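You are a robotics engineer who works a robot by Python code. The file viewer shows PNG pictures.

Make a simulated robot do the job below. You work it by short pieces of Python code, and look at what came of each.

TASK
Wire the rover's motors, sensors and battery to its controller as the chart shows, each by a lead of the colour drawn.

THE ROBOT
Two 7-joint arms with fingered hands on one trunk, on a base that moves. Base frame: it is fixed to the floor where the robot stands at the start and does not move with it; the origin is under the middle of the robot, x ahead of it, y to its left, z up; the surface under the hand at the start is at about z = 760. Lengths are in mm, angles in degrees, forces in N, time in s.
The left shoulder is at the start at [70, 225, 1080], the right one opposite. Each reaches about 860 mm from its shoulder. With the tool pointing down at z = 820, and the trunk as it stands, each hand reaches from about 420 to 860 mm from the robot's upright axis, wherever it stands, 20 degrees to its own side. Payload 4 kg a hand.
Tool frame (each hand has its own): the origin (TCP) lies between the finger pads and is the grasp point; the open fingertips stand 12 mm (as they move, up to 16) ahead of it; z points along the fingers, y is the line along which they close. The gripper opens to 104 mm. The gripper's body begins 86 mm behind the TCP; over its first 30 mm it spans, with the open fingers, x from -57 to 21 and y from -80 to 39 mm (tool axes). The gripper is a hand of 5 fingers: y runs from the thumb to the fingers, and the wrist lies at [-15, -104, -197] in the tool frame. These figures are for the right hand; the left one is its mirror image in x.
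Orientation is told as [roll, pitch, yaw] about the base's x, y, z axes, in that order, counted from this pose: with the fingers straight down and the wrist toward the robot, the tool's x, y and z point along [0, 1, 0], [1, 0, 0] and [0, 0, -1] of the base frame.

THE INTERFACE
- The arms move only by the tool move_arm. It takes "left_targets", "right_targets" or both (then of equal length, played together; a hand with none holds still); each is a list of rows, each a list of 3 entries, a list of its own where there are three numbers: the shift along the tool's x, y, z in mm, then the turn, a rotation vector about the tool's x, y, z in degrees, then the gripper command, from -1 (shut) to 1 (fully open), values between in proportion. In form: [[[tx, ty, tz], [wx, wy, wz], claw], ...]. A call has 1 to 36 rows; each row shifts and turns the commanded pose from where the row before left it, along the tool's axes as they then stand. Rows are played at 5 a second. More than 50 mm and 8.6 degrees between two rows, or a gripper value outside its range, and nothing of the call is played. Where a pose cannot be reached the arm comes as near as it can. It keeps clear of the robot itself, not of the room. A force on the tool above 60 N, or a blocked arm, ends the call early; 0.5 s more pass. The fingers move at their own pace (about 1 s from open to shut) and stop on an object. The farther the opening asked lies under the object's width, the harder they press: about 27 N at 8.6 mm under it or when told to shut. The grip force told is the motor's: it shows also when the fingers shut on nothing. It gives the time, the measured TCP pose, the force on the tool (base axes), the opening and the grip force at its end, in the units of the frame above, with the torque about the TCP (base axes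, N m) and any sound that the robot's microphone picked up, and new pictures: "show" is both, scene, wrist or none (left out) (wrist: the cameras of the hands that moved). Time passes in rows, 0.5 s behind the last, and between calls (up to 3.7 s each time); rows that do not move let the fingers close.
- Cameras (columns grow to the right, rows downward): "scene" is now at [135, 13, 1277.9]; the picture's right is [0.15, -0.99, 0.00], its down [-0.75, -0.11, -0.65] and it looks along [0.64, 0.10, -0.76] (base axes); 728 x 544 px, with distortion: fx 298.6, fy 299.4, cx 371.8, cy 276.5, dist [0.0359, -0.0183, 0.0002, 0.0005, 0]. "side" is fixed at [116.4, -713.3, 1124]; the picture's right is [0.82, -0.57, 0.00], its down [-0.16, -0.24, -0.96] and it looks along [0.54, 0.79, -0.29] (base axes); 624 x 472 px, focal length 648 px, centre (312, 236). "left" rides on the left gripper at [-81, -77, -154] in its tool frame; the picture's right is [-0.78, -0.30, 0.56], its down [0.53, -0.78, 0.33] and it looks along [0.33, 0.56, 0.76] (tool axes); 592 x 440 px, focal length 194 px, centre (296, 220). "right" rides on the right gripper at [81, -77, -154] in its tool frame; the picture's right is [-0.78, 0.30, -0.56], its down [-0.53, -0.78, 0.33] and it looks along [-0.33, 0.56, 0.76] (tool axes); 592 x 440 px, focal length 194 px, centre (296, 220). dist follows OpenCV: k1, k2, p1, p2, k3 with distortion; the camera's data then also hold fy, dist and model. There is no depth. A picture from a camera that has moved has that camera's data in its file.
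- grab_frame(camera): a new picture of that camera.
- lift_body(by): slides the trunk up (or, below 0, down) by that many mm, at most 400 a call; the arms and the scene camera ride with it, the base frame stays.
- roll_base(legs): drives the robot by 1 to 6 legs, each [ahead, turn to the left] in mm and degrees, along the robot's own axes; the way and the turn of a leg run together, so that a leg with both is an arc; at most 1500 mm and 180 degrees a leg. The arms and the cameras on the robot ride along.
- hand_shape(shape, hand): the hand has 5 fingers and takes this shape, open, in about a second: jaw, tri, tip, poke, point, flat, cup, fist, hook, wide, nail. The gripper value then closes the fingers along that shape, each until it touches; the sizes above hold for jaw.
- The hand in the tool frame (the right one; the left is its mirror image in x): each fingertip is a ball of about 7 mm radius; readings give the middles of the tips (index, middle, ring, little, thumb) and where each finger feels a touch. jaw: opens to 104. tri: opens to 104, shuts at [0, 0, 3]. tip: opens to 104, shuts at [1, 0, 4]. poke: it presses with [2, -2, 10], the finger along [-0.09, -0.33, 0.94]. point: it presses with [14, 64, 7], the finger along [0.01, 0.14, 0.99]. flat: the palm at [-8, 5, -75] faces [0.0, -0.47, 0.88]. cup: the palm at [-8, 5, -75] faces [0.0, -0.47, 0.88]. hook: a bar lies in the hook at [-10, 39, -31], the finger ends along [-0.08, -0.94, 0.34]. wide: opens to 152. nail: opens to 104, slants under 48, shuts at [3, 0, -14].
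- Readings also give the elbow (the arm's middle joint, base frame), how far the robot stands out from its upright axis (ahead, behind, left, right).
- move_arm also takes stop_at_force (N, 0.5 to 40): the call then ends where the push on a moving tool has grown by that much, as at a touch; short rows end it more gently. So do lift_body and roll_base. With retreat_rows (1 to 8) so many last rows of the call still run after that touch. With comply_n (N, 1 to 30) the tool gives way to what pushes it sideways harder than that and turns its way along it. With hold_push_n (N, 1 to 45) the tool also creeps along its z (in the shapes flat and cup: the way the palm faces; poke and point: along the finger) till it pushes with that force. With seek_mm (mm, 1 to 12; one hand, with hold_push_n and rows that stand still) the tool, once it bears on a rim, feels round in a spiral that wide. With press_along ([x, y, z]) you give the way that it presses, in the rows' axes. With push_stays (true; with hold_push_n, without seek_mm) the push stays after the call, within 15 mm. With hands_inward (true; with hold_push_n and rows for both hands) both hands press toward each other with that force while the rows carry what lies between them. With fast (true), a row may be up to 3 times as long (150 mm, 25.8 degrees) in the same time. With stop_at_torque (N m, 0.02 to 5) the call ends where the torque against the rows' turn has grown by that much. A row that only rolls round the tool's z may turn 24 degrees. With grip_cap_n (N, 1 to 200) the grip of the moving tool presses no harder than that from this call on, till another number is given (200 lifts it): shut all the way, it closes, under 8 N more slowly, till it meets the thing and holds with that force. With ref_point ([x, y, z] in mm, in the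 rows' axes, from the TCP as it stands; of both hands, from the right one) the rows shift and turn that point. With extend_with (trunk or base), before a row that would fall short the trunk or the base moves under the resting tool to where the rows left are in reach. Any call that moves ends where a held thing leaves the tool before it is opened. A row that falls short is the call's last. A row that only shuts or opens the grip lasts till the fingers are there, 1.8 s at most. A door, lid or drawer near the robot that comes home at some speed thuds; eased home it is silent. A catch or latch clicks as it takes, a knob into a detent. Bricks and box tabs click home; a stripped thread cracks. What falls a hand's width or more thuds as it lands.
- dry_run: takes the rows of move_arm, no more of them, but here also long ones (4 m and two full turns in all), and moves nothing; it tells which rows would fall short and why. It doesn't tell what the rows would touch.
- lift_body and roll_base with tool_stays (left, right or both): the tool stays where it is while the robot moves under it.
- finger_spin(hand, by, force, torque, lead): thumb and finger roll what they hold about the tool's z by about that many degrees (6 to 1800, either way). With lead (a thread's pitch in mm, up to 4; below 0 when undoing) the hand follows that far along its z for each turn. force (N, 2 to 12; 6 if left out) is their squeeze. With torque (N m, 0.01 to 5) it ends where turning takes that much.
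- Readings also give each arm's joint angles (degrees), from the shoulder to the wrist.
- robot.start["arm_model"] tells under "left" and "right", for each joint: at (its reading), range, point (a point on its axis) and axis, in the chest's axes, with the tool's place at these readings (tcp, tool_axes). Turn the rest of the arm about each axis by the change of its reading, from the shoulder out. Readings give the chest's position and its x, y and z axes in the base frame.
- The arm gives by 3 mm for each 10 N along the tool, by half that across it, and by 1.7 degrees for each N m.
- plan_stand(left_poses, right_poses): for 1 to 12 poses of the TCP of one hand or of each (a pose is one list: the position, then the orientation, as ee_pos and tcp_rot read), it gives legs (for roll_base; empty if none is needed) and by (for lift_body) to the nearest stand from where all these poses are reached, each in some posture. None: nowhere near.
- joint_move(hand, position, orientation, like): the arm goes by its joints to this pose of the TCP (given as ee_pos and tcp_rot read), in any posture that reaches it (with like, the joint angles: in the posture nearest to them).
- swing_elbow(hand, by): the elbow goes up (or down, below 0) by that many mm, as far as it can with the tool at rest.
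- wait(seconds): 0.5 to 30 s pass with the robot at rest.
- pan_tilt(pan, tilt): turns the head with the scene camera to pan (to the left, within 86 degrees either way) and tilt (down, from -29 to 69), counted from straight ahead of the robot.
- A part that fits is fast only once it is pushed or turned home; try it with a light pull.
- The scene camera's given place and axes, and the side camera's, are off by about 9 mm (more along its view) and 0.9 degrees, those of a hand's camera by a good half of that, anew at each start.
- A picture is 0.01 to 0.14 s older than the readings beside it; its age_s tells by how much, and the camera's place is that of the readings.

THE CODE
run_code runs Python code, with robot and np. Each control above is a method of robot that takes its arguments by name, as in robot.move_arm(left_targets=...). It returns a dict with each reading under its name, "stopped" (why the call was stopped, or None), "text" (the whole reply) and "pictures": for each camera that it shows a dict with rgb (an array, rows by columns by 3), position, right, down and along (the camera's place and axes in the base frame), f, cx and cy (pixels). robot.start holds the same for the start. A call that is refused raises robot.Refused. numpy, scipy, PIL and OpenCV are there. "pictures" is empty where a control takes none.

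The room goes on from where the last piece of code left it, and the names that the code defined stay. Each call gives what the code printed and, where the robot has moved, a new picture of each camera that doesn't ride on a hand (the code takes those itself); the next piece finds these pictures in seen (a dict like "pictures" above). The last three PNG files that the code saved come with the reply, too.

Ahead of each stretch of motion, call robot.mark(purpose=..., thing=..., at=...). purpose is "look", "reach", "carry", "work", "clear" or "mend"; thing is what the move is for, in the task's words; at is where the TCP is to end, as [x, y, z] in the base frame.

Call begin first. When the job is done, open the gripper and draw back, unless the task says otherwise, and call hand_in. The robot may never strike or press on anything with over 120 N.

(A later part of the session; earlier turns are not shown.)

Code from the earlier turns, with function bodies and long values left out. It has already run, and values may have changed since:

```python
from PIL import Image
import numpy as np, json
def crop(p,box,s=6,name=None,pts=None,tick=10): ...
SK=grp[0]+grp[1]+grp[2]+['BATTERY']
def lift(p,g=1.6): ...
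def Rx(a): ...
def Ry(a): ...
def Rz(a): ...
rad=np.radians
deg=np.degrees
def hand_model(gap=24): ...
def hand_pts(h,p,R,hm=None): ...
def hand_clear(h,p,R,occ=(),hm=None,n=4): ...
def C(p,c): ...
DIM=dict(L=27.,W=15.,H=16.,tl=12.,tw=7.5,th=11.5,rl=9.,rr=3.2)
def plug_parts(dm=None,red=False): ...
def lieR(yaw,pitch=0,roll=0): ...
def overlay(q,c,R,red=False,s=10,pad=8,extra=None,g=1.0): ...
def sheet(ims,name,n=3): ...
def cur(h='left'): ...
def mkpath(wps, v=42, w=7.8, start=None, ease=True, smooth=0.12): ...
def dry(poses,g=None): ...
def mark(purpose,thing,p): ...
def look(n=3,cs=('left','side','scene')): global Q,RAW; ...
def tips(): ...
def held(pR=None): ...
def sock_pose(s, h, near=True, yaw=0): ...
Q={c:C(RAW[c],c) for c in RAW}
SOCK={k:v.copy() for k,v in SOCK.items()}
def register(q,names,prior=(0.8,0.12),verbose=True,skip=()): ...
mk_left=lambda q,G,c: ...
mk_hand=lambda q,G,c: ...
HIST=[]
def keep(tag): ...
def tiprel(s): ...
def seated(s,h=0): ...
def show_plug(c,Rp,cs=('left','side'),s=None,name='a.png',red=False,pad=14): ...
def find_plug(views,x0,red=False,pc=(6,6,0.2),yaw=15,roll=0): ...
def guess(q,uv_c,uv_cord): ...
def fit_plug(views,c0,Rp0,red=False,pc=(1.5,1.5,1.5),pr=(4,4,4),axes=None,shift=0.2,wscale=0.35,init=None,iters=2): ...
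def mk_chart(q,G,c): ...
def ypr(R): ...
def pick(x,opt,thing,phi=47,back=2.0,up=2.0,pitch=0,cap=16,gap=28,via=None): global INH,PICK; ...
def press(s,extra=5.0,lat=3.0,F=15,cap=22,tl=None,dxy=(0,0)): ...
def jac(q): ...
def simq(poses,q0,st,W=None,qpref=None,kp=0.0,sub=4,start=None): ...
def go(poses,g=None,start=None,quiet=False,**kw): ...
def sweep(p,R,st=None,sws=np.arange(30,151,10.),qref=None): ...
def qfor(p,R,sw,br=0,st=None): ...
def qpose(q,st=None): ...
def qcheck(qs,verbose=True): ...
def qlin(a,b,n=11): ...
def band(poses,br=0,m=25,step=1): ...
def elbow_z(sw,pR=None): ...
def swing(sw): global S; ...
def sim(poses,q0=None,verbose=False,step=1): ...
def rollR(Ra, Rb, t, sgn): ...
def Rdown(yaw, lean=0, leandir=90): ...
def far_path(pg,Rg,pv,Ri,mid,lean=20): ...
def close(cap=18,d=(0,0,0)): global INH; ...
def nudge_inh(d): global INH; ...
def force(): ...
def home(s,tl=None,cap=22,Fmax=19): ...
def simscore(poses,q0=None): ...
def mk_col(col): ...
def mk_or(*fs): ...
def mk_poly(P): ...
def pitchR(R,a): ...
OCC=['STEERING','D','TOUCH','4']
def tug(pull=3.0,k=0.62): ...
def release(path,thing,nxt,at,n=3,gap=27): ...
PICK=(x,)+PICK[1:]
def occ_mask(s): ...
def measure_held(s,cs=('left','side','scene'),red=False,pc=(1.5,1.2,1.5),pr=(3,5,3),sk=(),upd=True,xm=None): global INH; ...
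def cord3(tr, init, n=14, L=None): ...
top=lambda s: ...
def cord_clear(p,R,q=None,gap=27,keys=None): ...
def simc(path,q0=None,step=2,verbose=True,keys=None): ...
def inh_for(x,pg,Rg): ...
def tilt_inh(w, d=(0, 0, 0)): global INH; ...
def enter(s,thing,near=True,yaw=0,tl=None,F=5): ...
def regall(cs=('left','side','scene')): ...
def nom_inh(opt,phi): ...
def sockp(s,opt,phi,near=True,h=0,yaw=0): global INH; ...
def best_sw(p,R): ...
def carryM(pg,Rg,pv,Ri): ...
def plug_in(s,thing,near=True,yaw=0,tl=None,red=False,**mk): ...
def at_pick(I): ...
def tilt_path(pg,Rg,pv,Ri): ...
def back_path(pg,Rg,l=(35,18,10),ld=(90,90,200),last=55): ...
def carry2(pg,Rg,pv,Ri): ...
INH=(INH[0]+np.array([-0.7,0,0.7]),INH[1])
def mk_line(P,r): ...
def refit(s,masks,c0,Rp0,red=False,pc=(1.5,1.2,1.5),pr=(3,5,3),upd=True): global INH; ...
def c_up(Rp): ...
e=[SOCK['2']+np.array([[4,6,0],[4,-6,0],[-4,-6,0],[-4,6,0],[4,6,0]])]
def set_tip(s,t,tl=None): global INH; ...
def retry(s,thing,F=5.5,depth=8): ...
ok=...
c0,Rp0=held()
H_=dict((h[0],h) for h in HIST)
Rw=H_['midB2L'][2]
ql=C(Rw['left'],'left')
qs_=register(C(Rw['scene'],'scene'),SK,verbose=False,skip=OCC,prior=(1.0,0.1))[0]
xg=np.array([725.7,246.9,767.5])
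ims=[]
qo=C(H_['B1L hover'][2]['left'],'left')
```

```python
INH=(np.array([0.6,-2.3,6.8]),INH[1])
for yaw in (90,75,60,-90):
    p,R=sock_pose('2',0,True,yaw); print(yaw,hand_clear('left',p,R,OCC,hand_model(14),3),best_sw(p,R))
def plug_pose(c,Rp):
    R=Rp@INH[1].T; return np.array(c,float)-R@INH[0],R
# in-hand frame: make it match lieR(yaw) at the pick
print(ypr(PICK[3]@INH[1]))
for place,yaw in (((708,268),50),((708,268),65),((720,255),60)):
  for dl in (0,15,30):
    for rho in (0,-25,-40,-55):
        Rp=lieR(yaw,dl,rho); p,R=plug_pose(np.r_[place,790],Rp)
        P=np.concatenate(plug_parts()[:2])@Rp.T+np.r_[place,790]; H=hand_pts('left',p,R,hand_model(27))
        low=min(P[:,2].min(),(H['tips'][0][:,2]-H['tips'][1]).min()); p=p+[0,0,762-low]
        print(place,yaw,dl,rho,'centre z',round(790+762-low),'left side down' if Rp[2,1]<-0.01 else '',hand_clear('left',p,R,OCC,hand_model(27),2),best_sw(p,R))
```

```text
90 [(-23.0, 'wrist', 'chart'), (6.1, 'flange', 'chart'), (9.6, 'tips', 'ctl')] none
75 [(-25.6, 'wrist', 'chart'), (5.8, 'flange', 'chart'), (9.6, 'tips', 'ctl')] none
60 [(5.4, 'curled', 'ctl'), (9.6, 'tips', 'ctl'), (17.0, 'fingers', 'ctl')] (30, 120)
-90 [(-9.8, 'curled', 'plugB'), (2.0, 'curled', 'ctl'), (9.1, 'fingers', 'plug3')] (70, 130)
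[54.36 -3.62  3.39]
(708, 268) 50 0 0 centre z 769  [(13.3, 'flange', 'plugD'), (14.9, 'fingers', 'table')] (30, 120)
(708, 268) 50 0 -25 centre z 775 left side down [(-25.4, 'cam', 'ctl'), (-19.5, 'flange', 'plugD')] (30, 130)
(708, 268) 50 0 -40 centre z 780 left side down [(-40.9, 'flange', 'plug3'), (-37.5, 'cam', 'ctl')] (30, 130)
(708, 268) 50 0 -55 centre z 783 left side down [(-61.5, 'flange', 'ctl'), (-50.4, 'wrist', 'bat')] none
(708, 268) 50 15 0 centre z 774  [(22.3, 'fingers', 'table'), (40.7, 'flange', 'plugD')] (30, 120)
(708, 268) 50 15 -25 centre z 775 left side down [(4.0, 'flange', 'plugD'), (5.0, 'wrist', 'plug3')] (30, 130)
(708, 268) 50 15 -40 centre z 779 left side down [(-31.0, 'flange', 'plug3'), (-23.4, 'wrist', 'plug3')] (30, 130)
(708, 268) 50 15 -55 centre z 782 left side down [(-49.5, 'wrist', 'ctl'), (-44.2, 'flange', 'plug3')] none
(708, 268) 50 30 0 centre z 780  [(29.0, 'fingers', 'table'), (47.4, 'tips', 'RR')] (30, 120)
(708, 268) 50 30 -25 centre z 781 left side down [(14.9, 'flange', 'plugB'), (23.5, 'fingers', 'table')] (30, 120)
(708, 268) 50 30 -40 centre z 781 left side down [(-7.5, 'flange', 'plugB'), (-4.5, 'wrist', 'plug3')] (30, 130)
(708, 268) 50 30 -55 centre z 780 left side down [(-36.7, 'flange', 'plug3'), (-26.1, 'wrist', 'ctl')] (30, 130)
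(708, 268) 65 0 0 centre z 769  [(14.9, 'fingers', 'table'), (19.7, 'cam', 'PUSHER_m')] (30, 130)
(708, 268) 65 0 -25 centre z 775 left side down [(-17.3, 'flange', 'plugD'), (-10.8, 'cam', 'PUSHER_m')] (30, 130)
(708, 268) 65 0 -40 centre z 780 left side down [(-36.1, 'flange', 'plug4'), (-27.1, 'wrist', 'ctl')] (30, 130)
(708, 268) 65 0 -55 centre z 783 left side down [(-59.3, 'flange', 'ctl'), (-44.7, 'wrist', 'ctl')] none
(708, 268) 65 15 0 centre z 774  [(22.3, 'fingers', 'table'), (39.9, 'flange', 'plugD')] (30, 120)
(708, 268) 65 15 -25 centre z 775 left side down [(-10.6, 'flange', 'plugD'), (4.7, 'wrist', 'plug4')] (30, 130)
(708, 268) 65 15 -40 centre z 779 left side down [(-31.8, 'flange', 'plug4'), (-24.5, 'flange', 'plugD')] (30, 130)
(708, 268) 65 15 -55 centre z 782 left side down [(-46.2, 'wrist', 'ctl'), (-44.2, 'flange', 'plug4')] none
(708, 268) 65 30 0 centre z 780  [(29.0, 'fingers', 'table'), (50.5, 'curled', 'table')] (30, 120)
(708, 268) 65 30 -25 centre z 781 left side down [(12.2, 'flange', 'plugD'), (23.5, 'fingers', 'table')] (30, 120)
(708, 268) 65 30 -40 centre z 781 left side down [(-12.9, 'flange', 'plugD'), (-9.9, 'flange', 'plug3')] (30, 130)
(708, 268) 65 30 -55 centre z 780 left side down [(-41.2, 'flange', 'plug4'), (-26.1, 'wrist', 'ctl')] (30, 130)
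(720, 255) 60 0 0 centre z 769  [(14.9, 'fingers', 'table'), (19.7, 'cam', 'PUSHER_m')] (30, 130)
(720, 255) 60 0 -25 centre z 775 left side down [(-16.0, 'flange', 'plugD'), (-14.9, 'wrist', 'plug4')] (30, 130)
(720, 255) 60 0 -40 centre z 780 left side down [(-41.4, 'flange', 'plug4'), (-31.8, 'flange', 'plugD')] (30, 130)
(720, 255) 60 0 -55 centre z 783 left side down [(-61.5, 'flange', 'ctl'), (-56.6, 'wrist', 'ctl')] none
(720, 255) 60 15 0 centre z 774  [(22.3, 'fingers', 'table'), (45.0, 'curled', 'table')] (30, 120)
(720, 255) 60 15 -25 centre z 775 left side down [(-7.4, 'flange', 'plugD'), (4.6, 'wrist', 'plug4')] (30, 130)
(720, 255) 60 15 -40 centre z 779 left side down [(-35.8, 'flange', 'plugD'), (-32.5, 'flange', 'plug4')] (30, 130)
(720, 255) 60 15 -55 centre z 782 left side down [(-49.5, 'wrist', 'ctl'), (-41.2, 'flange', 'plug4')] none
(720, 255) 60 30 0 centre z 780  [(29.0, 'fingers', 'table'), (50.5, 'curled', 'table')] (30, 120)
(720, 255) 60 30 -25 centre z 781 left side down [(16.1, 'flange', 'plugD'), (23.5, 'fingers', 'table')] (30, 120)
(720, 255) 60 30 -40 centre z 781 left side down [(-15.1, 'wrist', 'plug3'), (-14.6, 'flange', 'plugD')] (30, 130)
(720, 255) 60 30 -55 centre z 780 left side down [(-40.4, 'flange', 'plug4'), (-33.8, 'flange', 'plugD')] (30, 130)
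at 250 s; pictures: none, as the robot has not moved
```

```python
sv=INH
def inh_phi(I,dphi,piv=np.array([0,0,4.2])):
    # in-hand pose after the plug has pivoted toward the tool's z by dphi
    E=Ry(np.array(rad(-dphi*np.sign(I[1][0,0])))); return (piv+E@(I[0]-piv),E@I[1])
def phi_of(I): return deg(np.arctan2(I[1][0,0],I[1][2,0]))
print(phi_of(INH))
for ph in (5,10,15,20,25,30):
    INH=inh_phi(sv,abs(phi_of(sv))-ph)
    for yaw in (-90,90):
        p,R=sock_pose('2',0,True,yaw); print(round(phi_of(INH)),yaw,hand_clear('left',p,R,OCC,hand_model(14),3),best_sw(p,R),cord_clear(p,R,gap=14)[:3])
INH=inh_phi(sv,abs(phi_of(sv))-12)
for yaw in (-90,90): sweep(*sock_pose('2',0,True,yaw),sws=np.arange(30,121,15.))
INH=sv
```

```text
54.62306561494918
5 -90 [(7.9, 'fingers', 'plug3'), (8.4, 'tips', 'plug3'), (10.1, 'tips', 'ctl')] (30, 130) [(-8, 'B', 'palm'), (-7, '3', 'fingers'), (37, 'D', 'curled')]
5 90 [(10.1, 'tips', 'ctl'), (13.2, 'fingers', 'plug3'), (14.0, 'tips', 'plug3')] (90, 110) [(-6, '3', 'fingers'), (8, '4', 'wrist'), (46, 'B', 'palm')]
10 -90 [(8.0, 'fingers', 'plug3'), (8.5, 'tips', 'plug3'), (10.1, 'tips', 'ctl')] (30, 130) [(-18, 'B', 'palm'), (-6, '3', 'fingers'), (33, 'D', 'curled')]
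10 90 [(10.1, 'tips', 'ctl'), (13.1, 'fingers', 'plug3'), (13.9, 'tips', 'plug3')] (90, 110) [(-7, '3', 'fingers'), (3, '4', 'wrist'), (54, 'B', 'fingers')]
15 -90 [(8.0, 'fingers', 'plug3'), (8.5, 'tips', 'plug3'), (10.1, 'tips', 'ctl')] (30, 110) [(-22, 'B', 'flange'), (-9, '3', 'fingers'), (29, 'D', 'curled')]
15 90 [(10.1, 'tips', 'ctl'), (12.9, 'fingers', 'plug3'), (13.8, 'tips', 'plug3')] (90, 110) [(-8, '3', 'fingers'), (2, '4', 'wrist'), (55, 'B', 'fingers')]
20 -90 [(6.0, 'curled', 'plugB'), (8.0, 'fingers', 'plug3'), (8.5, 'tips', 'plug3')] (30, 110) [(-35, 'B', 'flange'), (-7, '3', 'fingers'), (25, 'D', 'curled')]
20 90 [(10.1, 'tips', 'ctl'), (12.7, 'fingers', 'plug3'), (13.7, 'tips', 'plug3')] (90, 120) [(-8, '3', 'fingers'), (5, '4', 'wrist'), (57, 'B', 'fingers')]
25 -90 [(1.1, 'curled', 'plugB'), (7.9, 'fingers', 'plug3'), (8.6, 'tips', 'plug3')] (30, 120) [(-30, 'B', 'flange'), (-3, '3', 'fingers'), (21, 'D', 'curled')]
25 90 [(7.7, 'wrist', 'chart'), (10.0, 'tips', 'ctl'), (12.4, 'fingers', 'plug3')] (90, 120) [(-7, '3', 'fingers'), (10, '4', 'wrist'), (57, 'B', 'tips')]
30 -90 [(-3.9, 'curled', 'plugB'), (7.9, 'fingers', 'plug3'), (8.6, 'tips', 'plug3')] (30, 120) [(-17, 'B', 'flange'), (1, '3', 'fingers'), (17, 'D', 'curled')]
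30 90 [(-2.5, 'wrist', 'chart'), (10.0, 'tips', 'ctl'), (12.2, 'fingers', 'plug3')] none [(-6, '3', 'fingers'), (18, '4', 'wrist'), (57, 'B', 'tips')]
  sw 30 room 151 body 104 [ -5.  38.  23.  91.  77. -99. -65.] [-103.   99.  115.]
  sw 45 room 157 body 121 [-10.  48.  15.  91.  87. -88. -63.] [-93.  88. 117.]
  sw 60 room 167 body 136 [-13.  58.   7.  91.  97. -77. -64.] [-83.  77. 116.]
  sw 75 room 173 body 147 [-14.  69.  -3.  91. 108. -66. -66.] [-72.  66. 114.]
  sw 90 room 174 body 153 [ -5.  79. -22.  91. 121. -56. -72.] [-59.  56. 108.]
  sw 105 room 170 body 155 [  64.   85. -102.   91.  137.  -47.  -81.] [-43.  47.  99.]
  sw 120 room 162 body 152 [ 115.   77. -163.   91.  157.  -41.  -94.] [-23.  41.  86.]
  sw 30 room 11 body 78 [  -3.   28.   -4.  116.  -10. -124.  124.] [170. 124. -56.]
  sw 45 room 21 body 103 [  -1.   40.  -14.  116.    6. -124.  140.] [-174.  124.  -40.]
  sw 60 room 32 body 123 [   5.   52.  -27.  116.   22. -121.  155.] [-158.  121.  -25.]
  sw 75 room 40 body 136 [  19.   62.  -47.  116.   35. -115.  168.] [-145.  115.  -12.]
  sw 90 room 45 body 142 [  45.   67.  -79.  116.   46. -106.  179.] [-134.  106.   -1.]
  sw 105 room 49 body 142 [  76.   66. -116.  116.   55.  -96. -173.] [-125.   96.    7.]
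  sw 120 room 50 body 136 [  96.   58. -142.  116.   63.  -85. -166.] [-117.   85.   14.]
at 250 s; pictures: none, as the robot has not moved
```

```python
def pivot(a,n,cap=6,push=4.5,lead=2):
    p,R=cur(); pl=np.array([0,-2,4.2]); pw=p+R@pl; ps=[(p,R)]*lead
    for i in range(n):
        Ri=Rx(np.array(rad(a*(i+1)/n)))@R; ps.append((pw-Ri@pl,Ri))
    Rm=Rx(np.array(rad(a/2)))@R
    go(ps,grip_cap_n=cap,hold_push_n=push,press_along=[float(x) for x in Rm.T@np.array([0,0,-1.])])
    return ps
mark('mend','blue plug lies crosswise to socket 2: rock the hand upright to turn it',cur()[0])
Rpre=held()
pivot(16,5)
look(n=5); regall()
p,R=cur(); Ia=INH; Ib=inh_phi(INH,16); ims=[]
for I in (Ia,Ib):
    c,Rp=p+R@I[0],R@I[1]@Rx(np.array(np.pi/2)); ims+=[overlay(Q[k],c,Rp,pad=8 if k=='left' else 6,extra=e,g=1.3) for k in ('left','side','scene')]
sheet(ims,'a.png')
```

```text
t 252.2 stop: None | p [530.71 353.76 844.6 ] F [ 0.73 -1.55  6.  ] Tq [-0.07 -0.04 -0.01] gap 3.6 gf 5.4 
  q [-45.4, 37.1, 30.3, 114.1, 68.6, -32.7, 24.7] sw 55 arm clear 176 chest z 1237.0 tips [-0.2, 8.9, 5.6] [1.0, -16.2, 4.2]
   left_touch : [[-0.2, 4.8, 5.1], None, None, None, [0.7, -11.1, 3.9]]
   left joints allow a turn about the tool's z of : [0.0, -150.0]
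  err [-0.6  -2.13 -1.28] [-0.17 -0.08  0.03]
at 252 s; pictures: scene, side, a.png
```

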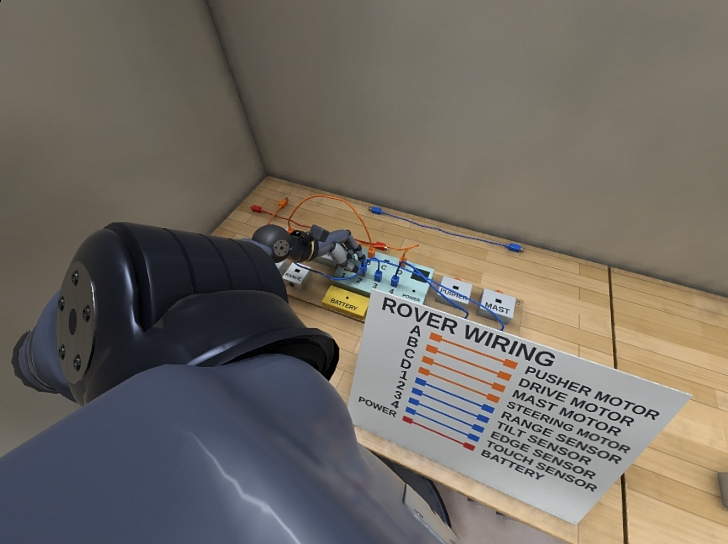

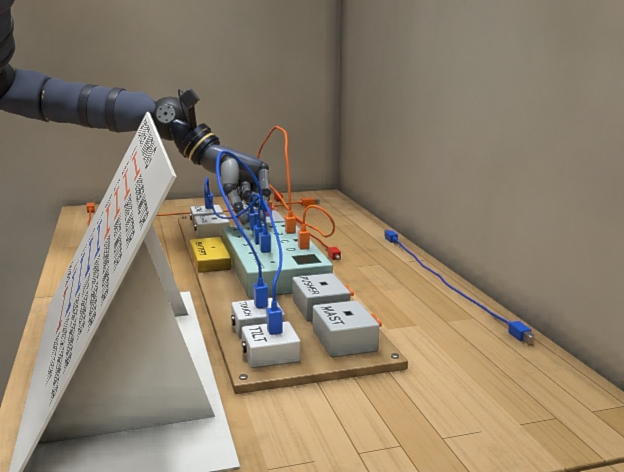

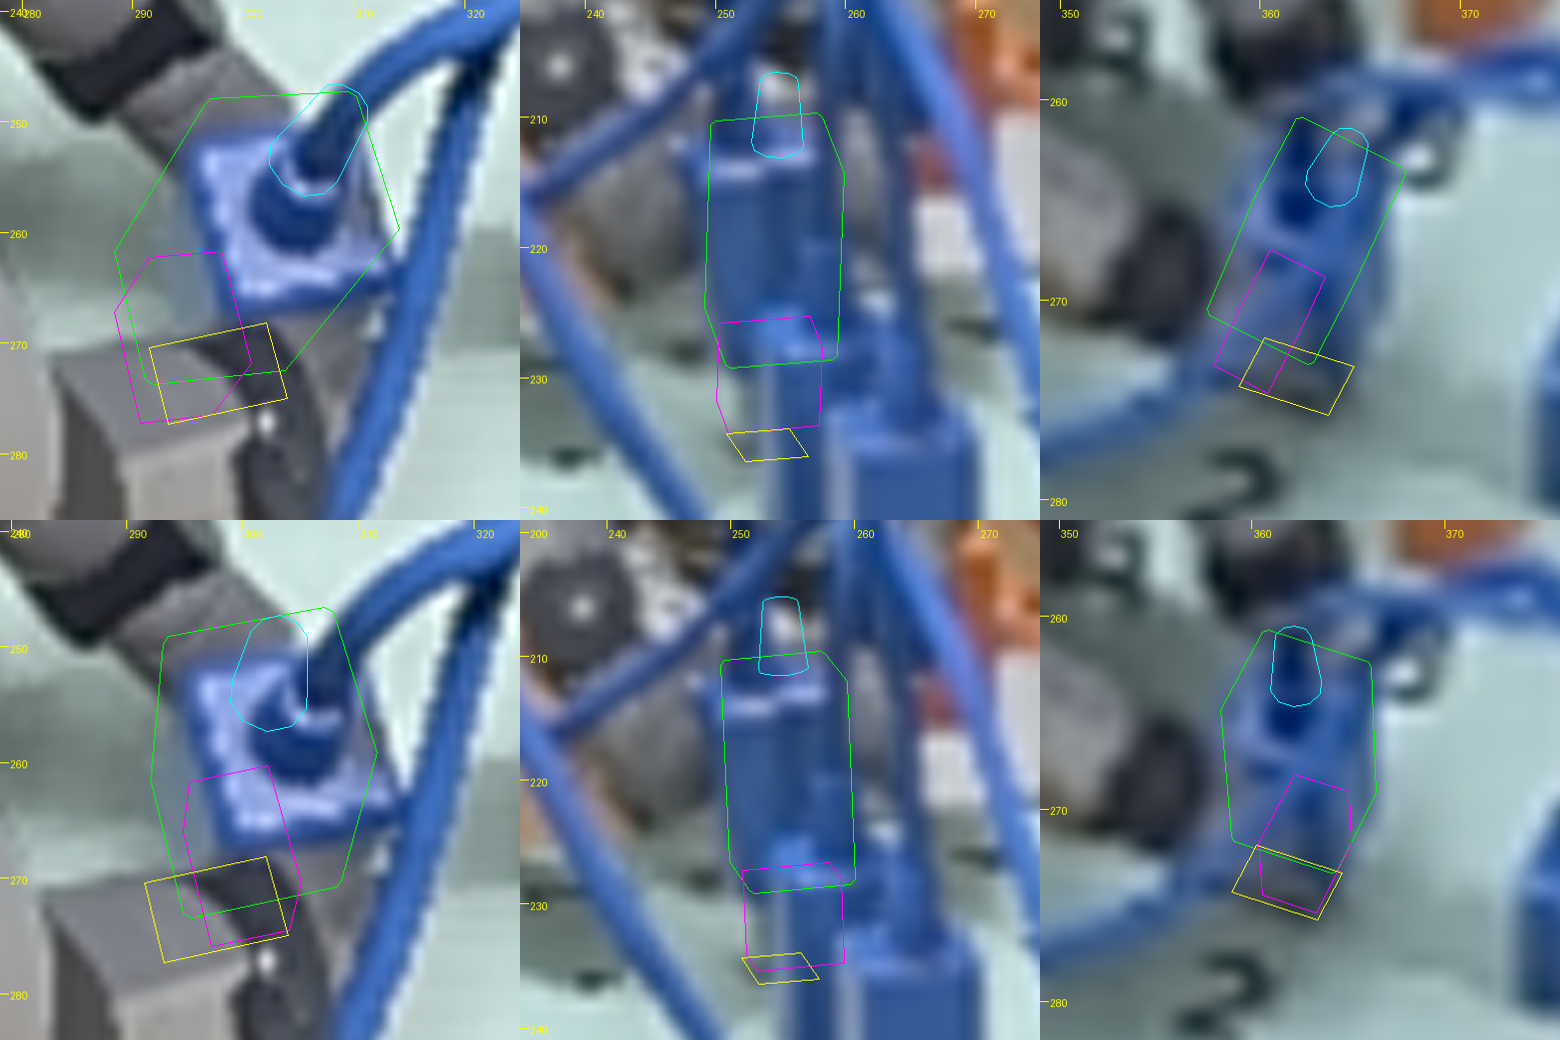

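```python
INH=inh_phi(INH,15); INH=(INH[0]+[0,-2,0],INH[1])
def pivot(a,n,cap=6,push=4.5,d=(0,0,0)):
    p,R=cur(); pl=np.array([0,-3,4.6]); pw=p+R@pl; ps=[]
    for i in range(n):
        Ri=Rx(np.array(rad(a*(i+1)/n)))@R; ps.append((pw+np.array(d)*(i+1)/n-Ri@pl,Ri))
    Rm=Rx(np.array(rad(a/2)))@R
    go(ps,grip_cap_n=cap,hold_push_n=push,press_along=[float(x) for x in Rm.T@np.array([0,0,-1.])])
pivot(26,7,d=(0.3,1.5,0))
look(n=6); regall()
INH=inh_phi(INH,26); c,Rp=held(); Rp=Rp@Rx(np.array(np.pi/2)); print(tiprel('2'),phi_of(INH))
sheet([overlay(Q[k],c,Rp,pad=12 if k=='left' else 8,extra=e,g=1.3) for k in ('left','side','scene')],'a.png')
Image.fromarray(RAW['left']['rgb'].astype(np.uint8)).resize((1184,880),Image.LANCZOS).save('c.png')
```

```text
t 254.2 stop: None | p [530.68 352.59 845.1 ] F [ 0.19 -2.15  5.1 ] Tq [-0.03  0.02  0.01] gap 3.0 gf 5.8 
  q [-36.9, 34.9, 24.7, 125.6, 27.8, -56.2, 41.5] sw 46 arm clear 100 chest z 1237.0 tips [-0.7, 7.7, 6.1] [0.3, -14.5, 3.7]
   left_touch : [[-1.3, 4.1, 5.4], None, None, None, [-0.2, -11.7, 3.5]]
   left joints allow a turn about the tool's z of : [40.0, -100.0]
  err [-0.33 -0.76 -0.46] [-0.47 -0.28 -0.15]
[ 0.34 -1.51  1.44] 13.62306561494918
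at 254 s; pictures: scene, side, a.png, c.png
```

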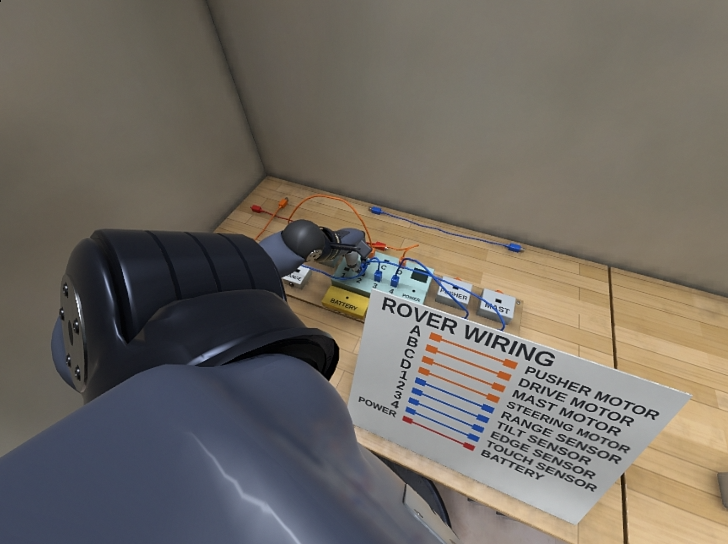

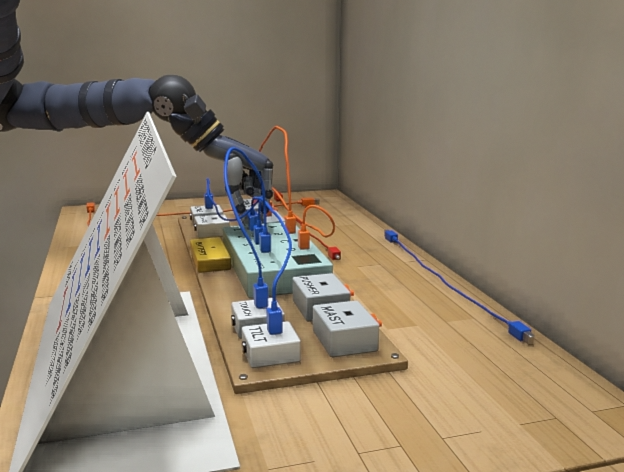

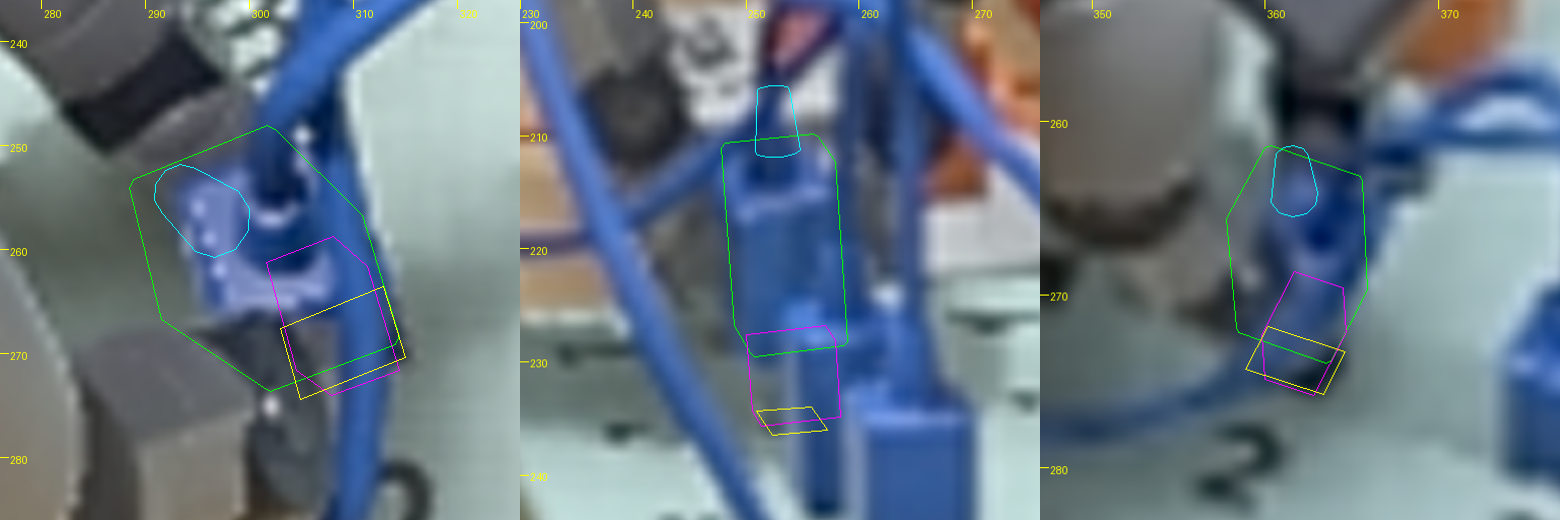

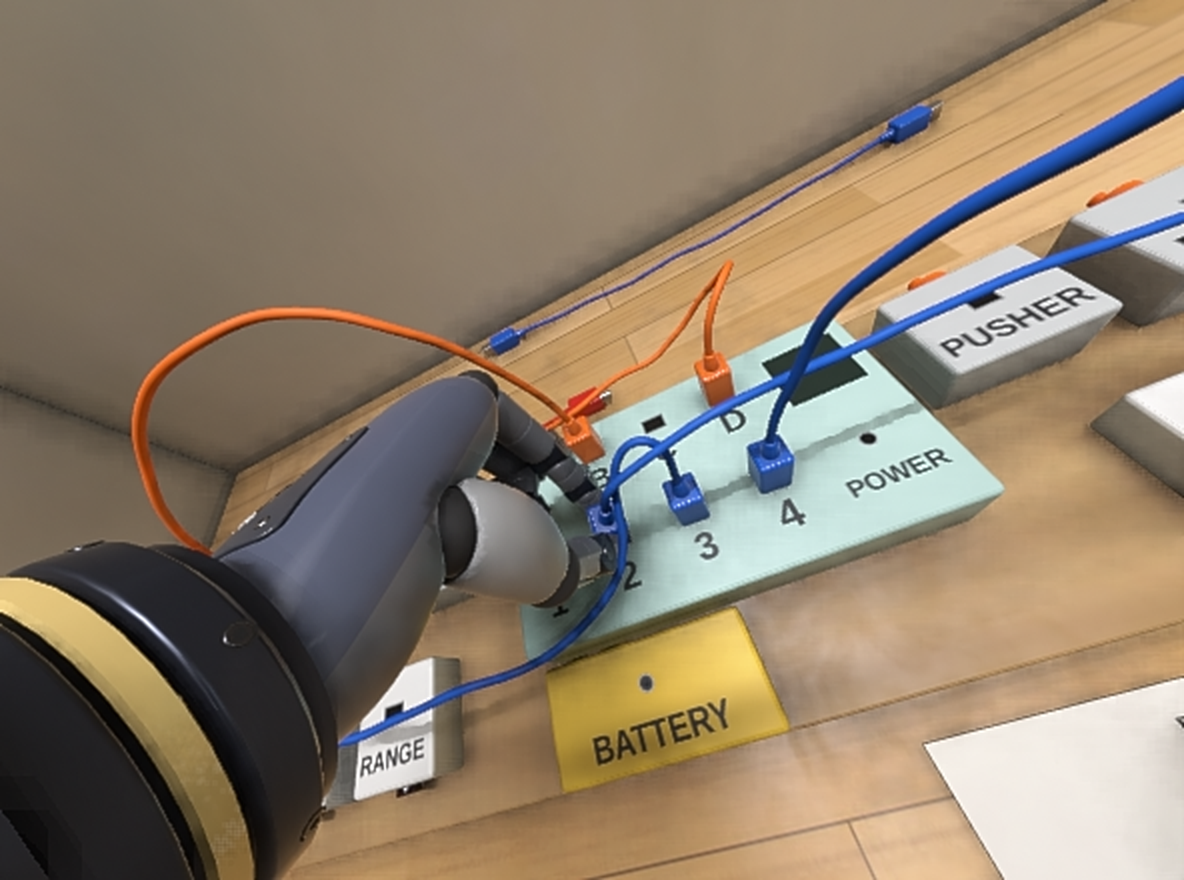

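```python
INH=(INH[0],INH[1]@Rx(np.array(np.pi/2)))   # true roll of the tongue
c0,Rp0=held(); Rp0=Rx(np.array(rad(11)))@Rp0; c0=c0+[-0.5,-1.5,-1]
ml=[mk_line([(312,235),(306,243),(307.5,250),(310,262),(310.5,275),(308,290)],4.2),mk_poly([(300,236),(325,236),(325,250),(300,250)])]
base={'left':[mk_left],'side':[mk_hand],'scene':[mk_hand]}
masks={'left':ml,'side':[mk_poly([(257.5,190),(275,190),(275,240),(257.5,240)]),mk_line([(230,220),(240,216),(248,212),(256,204)],2.3),mk_poly([(245,195),(260,195),(260,209),(245,209)])],
 'scene':[mk_line([(346,278),(354,276.5),(359,273.5)],1.9),mk_poly([(364,255),(380,255),(380,264.5),(364,264.5)])]}
oc=[occ_mask(o) for o in OCC]
c1,Rp1=fit_plug([(Q[k],mk_or(*(base[k]+oc+masks[k]))) for k in masks],c0,Rp0,pc=(2,2,2),pr=(4,8,8)); p,R=cur()
print('axis',Rp1[:,0],'tip',c1+Rp1[:,0]*25.4-SOCK['2'],'in hand',R.T@(c1-p),phi_of((0,R.T@Rp1)))
sheet([overlay(Q[k],c1,Rp1,pad=12 if k=='left' else 8,extra=e,g=1.3) for k in ('left','side','scene')]+[crop(lift(Q['left'],1.3),(280,238,324,282),11.8).resize((520,520)),crop(lift(Q['side'],1.3),(236,203,272,239),14.4).resize((520,520)),crop(lift(Q['scene'],1.3),(350,256,376,282),20).resize((520,520))],'a.png')
```

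```text
axis [ 0.09  0.31 -0.95] tip [0.99 5.64 1.54] in hand [-1.24 -4.88  7.76] 30.56396673574939
at 254 s; pictures: a.png
```

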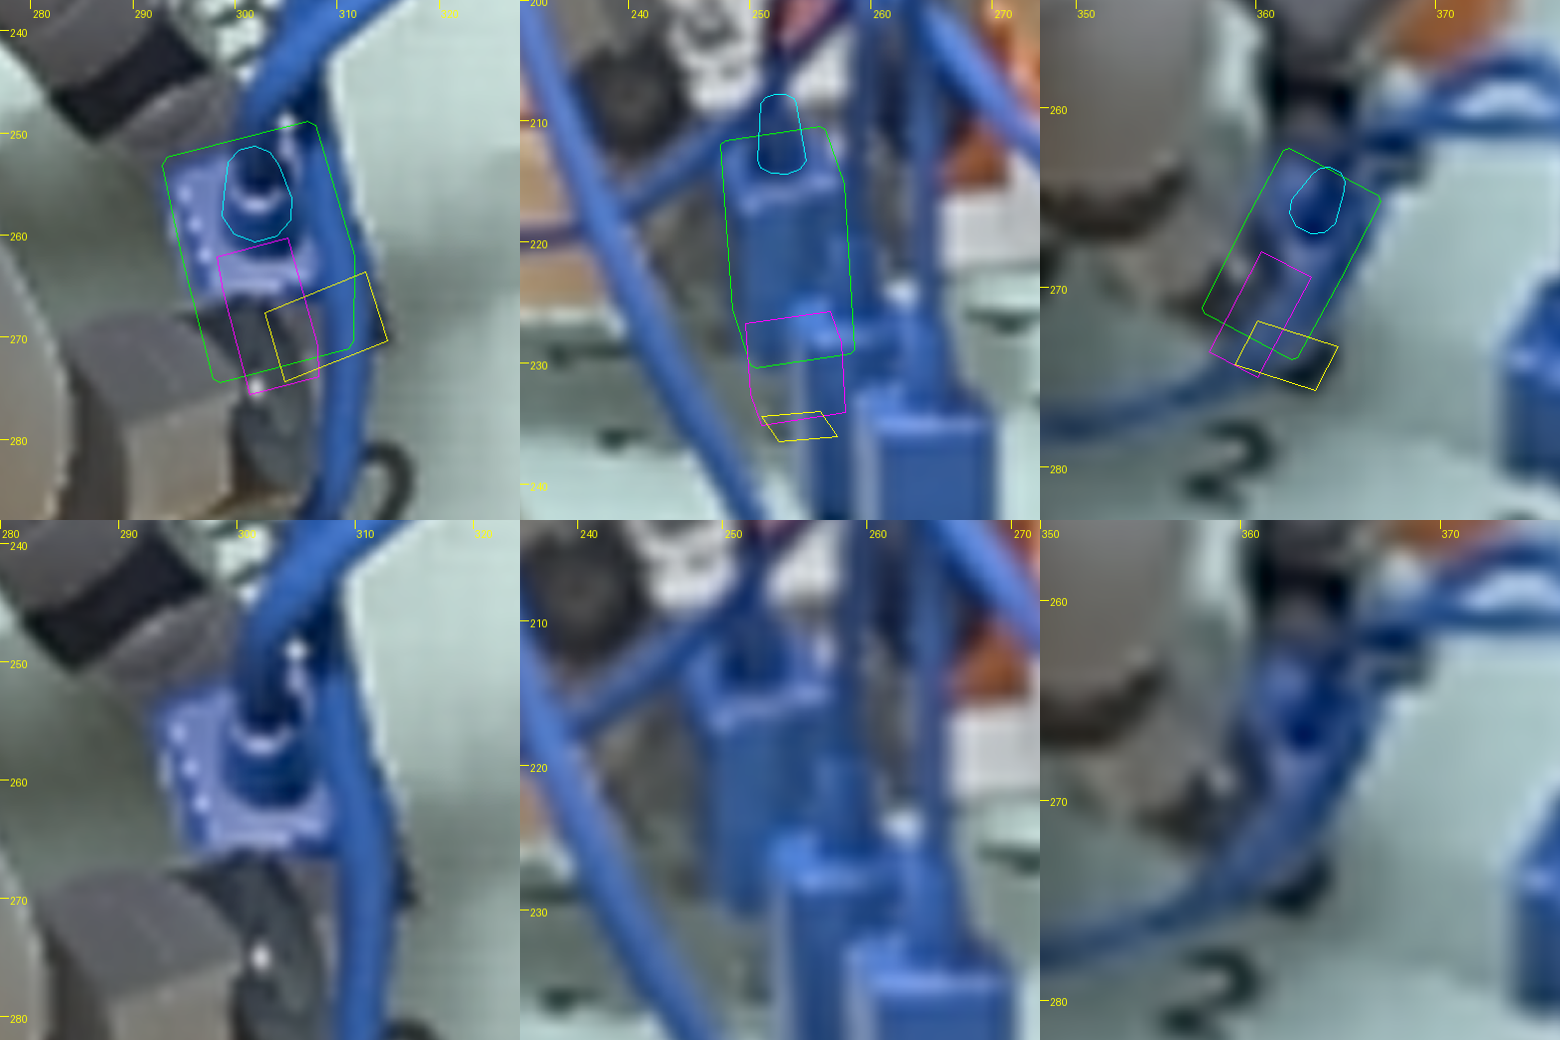

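```python
p,R=cur(); INH=(R.T@(c1+[-0.3,-0.3,-0.5]-p),R.T@Rx(np.array(rad(-1.5)))@Rp1); print(phi_of(INH),INH)
def sock_pose(s,h,near=True,yaw=0):
    # tool pose that stands the held plug upright, tongue along v, with its housing's lower face h above the socket
    at=INH[1][:,0]; k=1 if abs(INH[1][1,1])>abs(INH[1][1,2]) else 2
    yt=INH[1][:,k]*np.sign(INH[1][1,k])
    y=Rz(np.array(rad(yaw)))@np.array([1. if near else -1.,0,0]); a=np.array([0,0,-1.])
    R=np.array([a,y,np.cross(a,y)]).T@np.array([at,yt,np.cross(at,yt)])
    return SOCK[s]+[0,0,h+DIM['L']/2]-R@INH[0],R
sv=INH
for dphi in (0,6,12):
    INH=inh_phi(sv,dphi,np.array([-0.5,-3.8,4.5]))
    for h in (12,6,1):
        p,R=sock_pose('2',h,True,-90); print(round(phi_of(INH)),h,hand_clear('left',p,R,OCC,hand_model(12),3))
INH=sv
for y in (0,-30,-60,-90):
    p,R=sock_pose('2',20,True,y); print(y,hand_clear('left',p,R,OCC,hand_model(12),2),cord_clear(p,R,gap=12))
```

```text
29.069740741676465 (array([-1.41, -5.22,  8.29]), array([[ 0.48,  0.87, -0.08],
       [ 0.06,  0.06,  1.  ],
       [ 0.87, -0.49, -0.03]]))
29 12 [(8.4, 'tips', 'plug3'), (9.7, 'curled', 'plugB'), (10.6, 'fingers', 'plug3')]
29 6 [(3.8, 'curled', 'plugB'), (7.0, 'tips', 'plug3'), (7.1, 'fingers', 'plug3')]
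29 1 [(-1.2, 'curled', 'plugB'), (5.6, 'fingers', 'plug3'), (6.1, 'tips', 'plug3')]
23 12 [(8.4, 'tips', 'plug3'), (10.8, 'fingers', 'plug3'), (15.9, 'curled', 'plugB')]
23 6 [(7.0, 'tips', 'plug3'), (7.1, 'fingers', 'plug3'), (9.9, 'curled', 'plugB')]
23 1 [(5.0, 'curled', 'plugB'), (5.5, 'fingers', 'plug3'), (6.0, 'tips', 'plug3')]
17 12 [(8.4, 'tips', 'plug3'), (11.1, 'fingers', 'plug3'), (21.8, 'curled', 'plugB')]
17 6 [(7.0, 'tips', 'plug3'), (7.3, 'fingers', 'plug3'), (15.8, 'curled', 'plugB')]
17 1 [(5.4, 'fingers', 'plug3'), (5.9, 'tips', 'plug3'), (10.8, 'curled', 'plugB')]
0 [(28.3, 'tips', 'plugB'), (29.9, 'tips', 'ctl')] [(0, '3', 'tips'), (13, 'D', 'curled'), (17, 'B', 'fingers'), (78, '4', 'tips')]
-30 [(22.4, 'curled', 'plugB'), (24.9, 'tips', 'plug3')] [(-6, 'B', 'palm'), (-5, '3', 'tips'), (-1, 'D', 'curled'), (72, '4', 'tips')]
-60 [(15.5, 'curled', 'plugB'), (16.0, 'tips', 'plug3')] [(-19, 'B', 'flange'), (-7, '3', 'tips'), (11, 'D', 'curled'), (63, '4', 'tips')]
-90 [(11.1, 'tips', 'plug3'), (15.3, 'fingers', 'plug3')] [(-23, 'B', 'flange'), (-5, '3', 'tips'), (31, 'D', 'curled'), (50, '4', 'curled')]
at 254 s; pictures: none, as the robot has not moved
```

```python
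p,R=cur()
pa=[(p+[0,0,0.5],R),(p+[0,0,4],R)]+mkpath([sock_pose('2',19,True,y) for y in (-15,-40,-65,-90)],start=(p+[0,0,4],R),v=20,w=7.5)
qs=simc(pa,step=3); dry(pa)
mark('mend','turn the blue plug so that its tongue lines up with socket 2',pa[-1][0])
go(pa,grip_cap_n=20)
look(n=6); regall()
c,Rp=held(); print(tiprel('2'))
sheet([overlay(Q[k],c,Rp,pad=12 if k=='left' else 8,extra=e,g=1.3) for k in ('left','side','scene')],'a.png')
Image.fromarray(RAW['left']['rgb'].astype(np.uint8)).resize((1184,880),Image.LANCZOS).save('c.png')
```

```text
n=16 room 100@0 body 97 joint 18(j4)@1 hand (5.5, 'tips', 'plug3')@15 max dq 17 end sw 59 [  6.  60.  -8.  78. 103. -91. -56.]
cords (-36, 'B', 'flange') @ 13
  0 [531. 353. 846.] sw 46 [-37.  35.  25. 126.  28. -56.  42.] (22.8, 'tips', 'ctl') (10, '3', 'fingers')
  3 [533. 355. 851.] sw 55 [-42.  42.  29. 120.  52. -48.  31.] (22.2, 'tips', 'plugB') (6, '3', 'tips')
  6 [535. 355. 851.] sw 62 [-40.  52.  28. 106.  88. -49.  -2.] (22.2, 'curled', 'plugB') (-4, 'B', 'palm')
  9 [535. 351. 851.] sw 63 [-28.  58.  19.  95. 102. -62. -26.] (14.9, 'curled', 'plugB') (-12, 'B', 'palm')
  12 [535. 348. 851.] sw 63 [ -9.  61.   3.  85. 106. -78. -44.] (8.5, 'tips', 'plug3') (-33, 'B', 'flange')
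  15 [533. 346. 851.] sw 59 [  6.  60.  -8.  78. 103. -91. -56.] (5.5, 'tips', 'plug3') (-23, 'B', 'flange')
  15 [533. 346. 851.] sw 59 [  6.  60.  -8.  78. 103. -91. -56.] (5.5, 'tips', 'plug3') (-23, 'B', 'flange')
every row is in reach
t 257.9 stop: None | p [533.37 354.33 845.7 ] F [ 0.75 14.48 -5.5 ] Tq [-0.82  0.37  1.35] gap 1.9 gf 19.8 
  q [5.6, 59.5, -8.5, 76.6, 103.4, -90.5, -56.2] sw 60 arm clear 149 chest z 1236.8 tips [-0.7, 7.7, 6.1] [2.0, -12.7, 2.9]
   left_touch : [[-0.8, 4.8, 4.8], None, None, None, [1.8, -10.5, 3.9]]
   left joints allow a turn about the tool's z of : [110.0, -230.0]
  err [ 0.15  8.06 -5.43] [-0.41  1.1   1.83]
[-0.62  7.65  2.15]
at 260 s; pictures: scene, side, a.png, c.png
```

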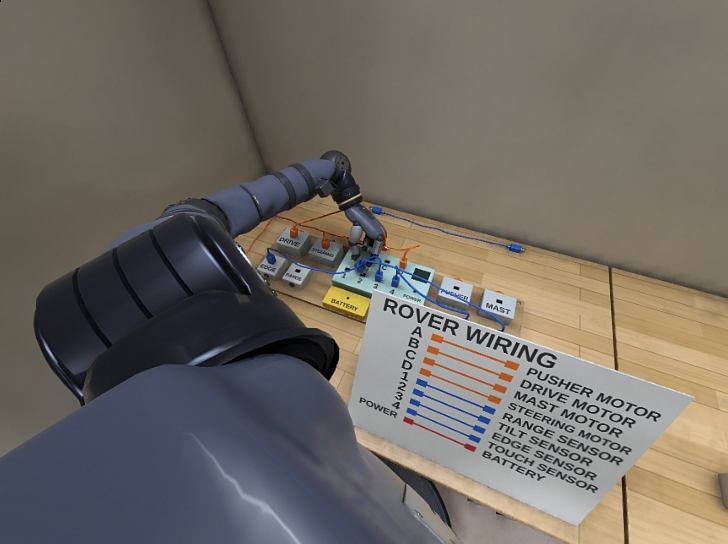

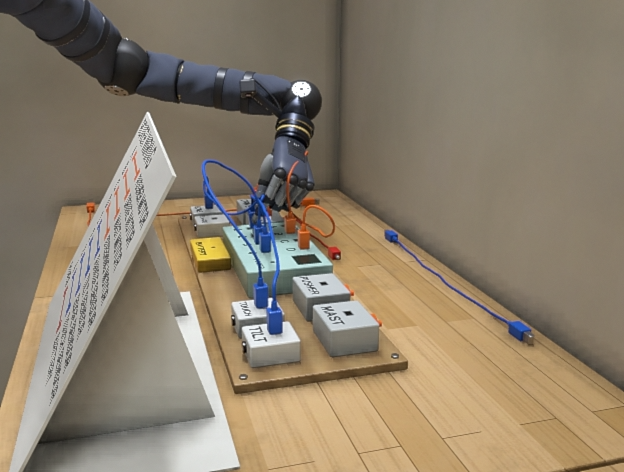

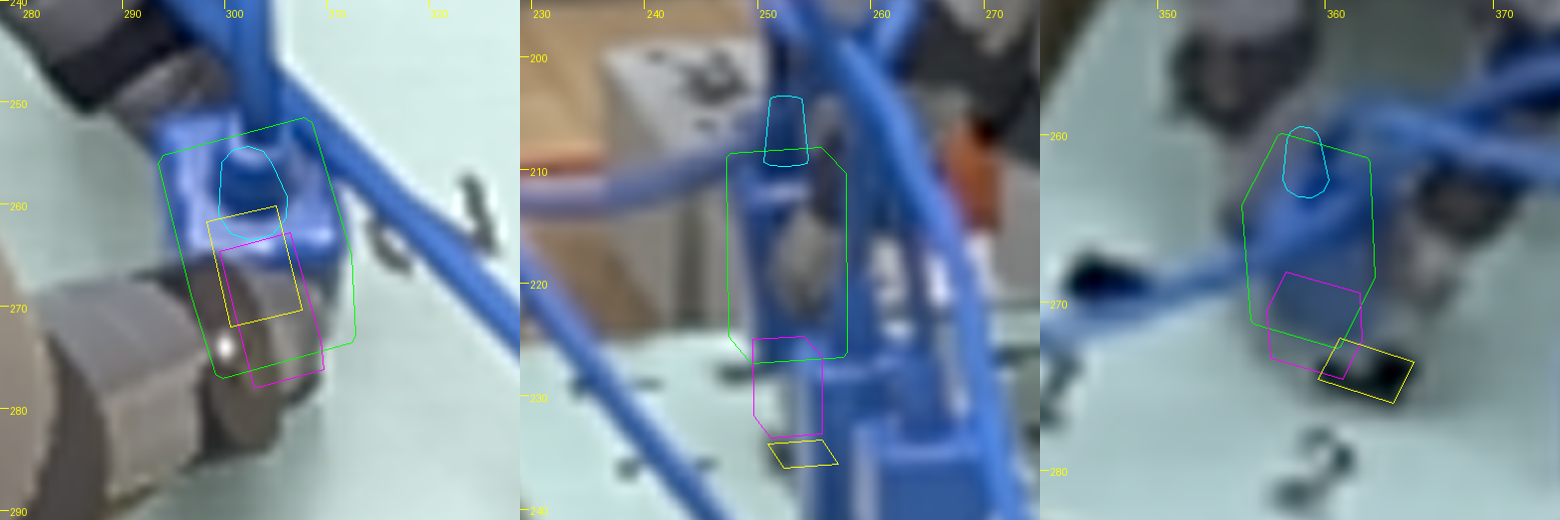

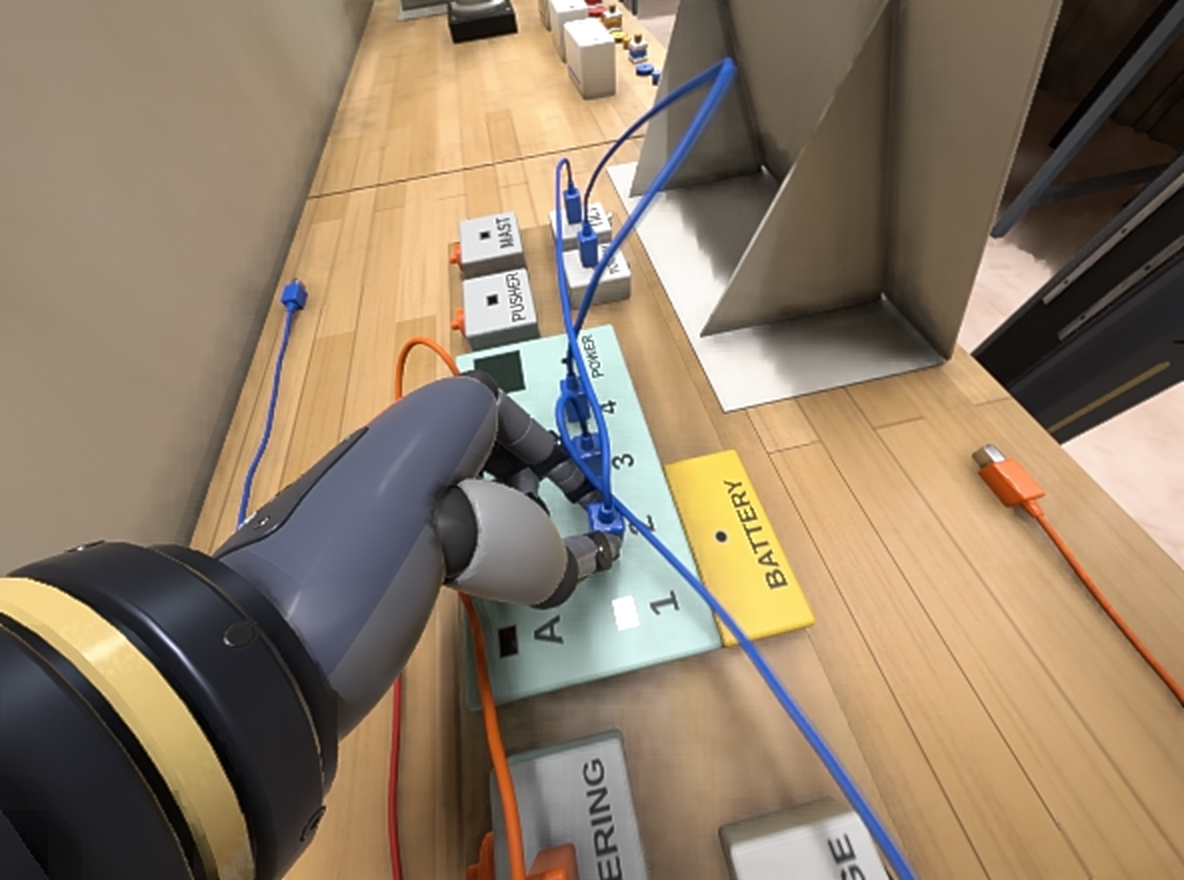

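```python
crop(lift(Q['side'],1.2),(225,90,345,260),8).save('a.png'); crop(lift(Q['scene'],1.2),(270,150,430,300),8).save('b.png')
```

```text
at 260 s; pictures: a.png, b.png
```

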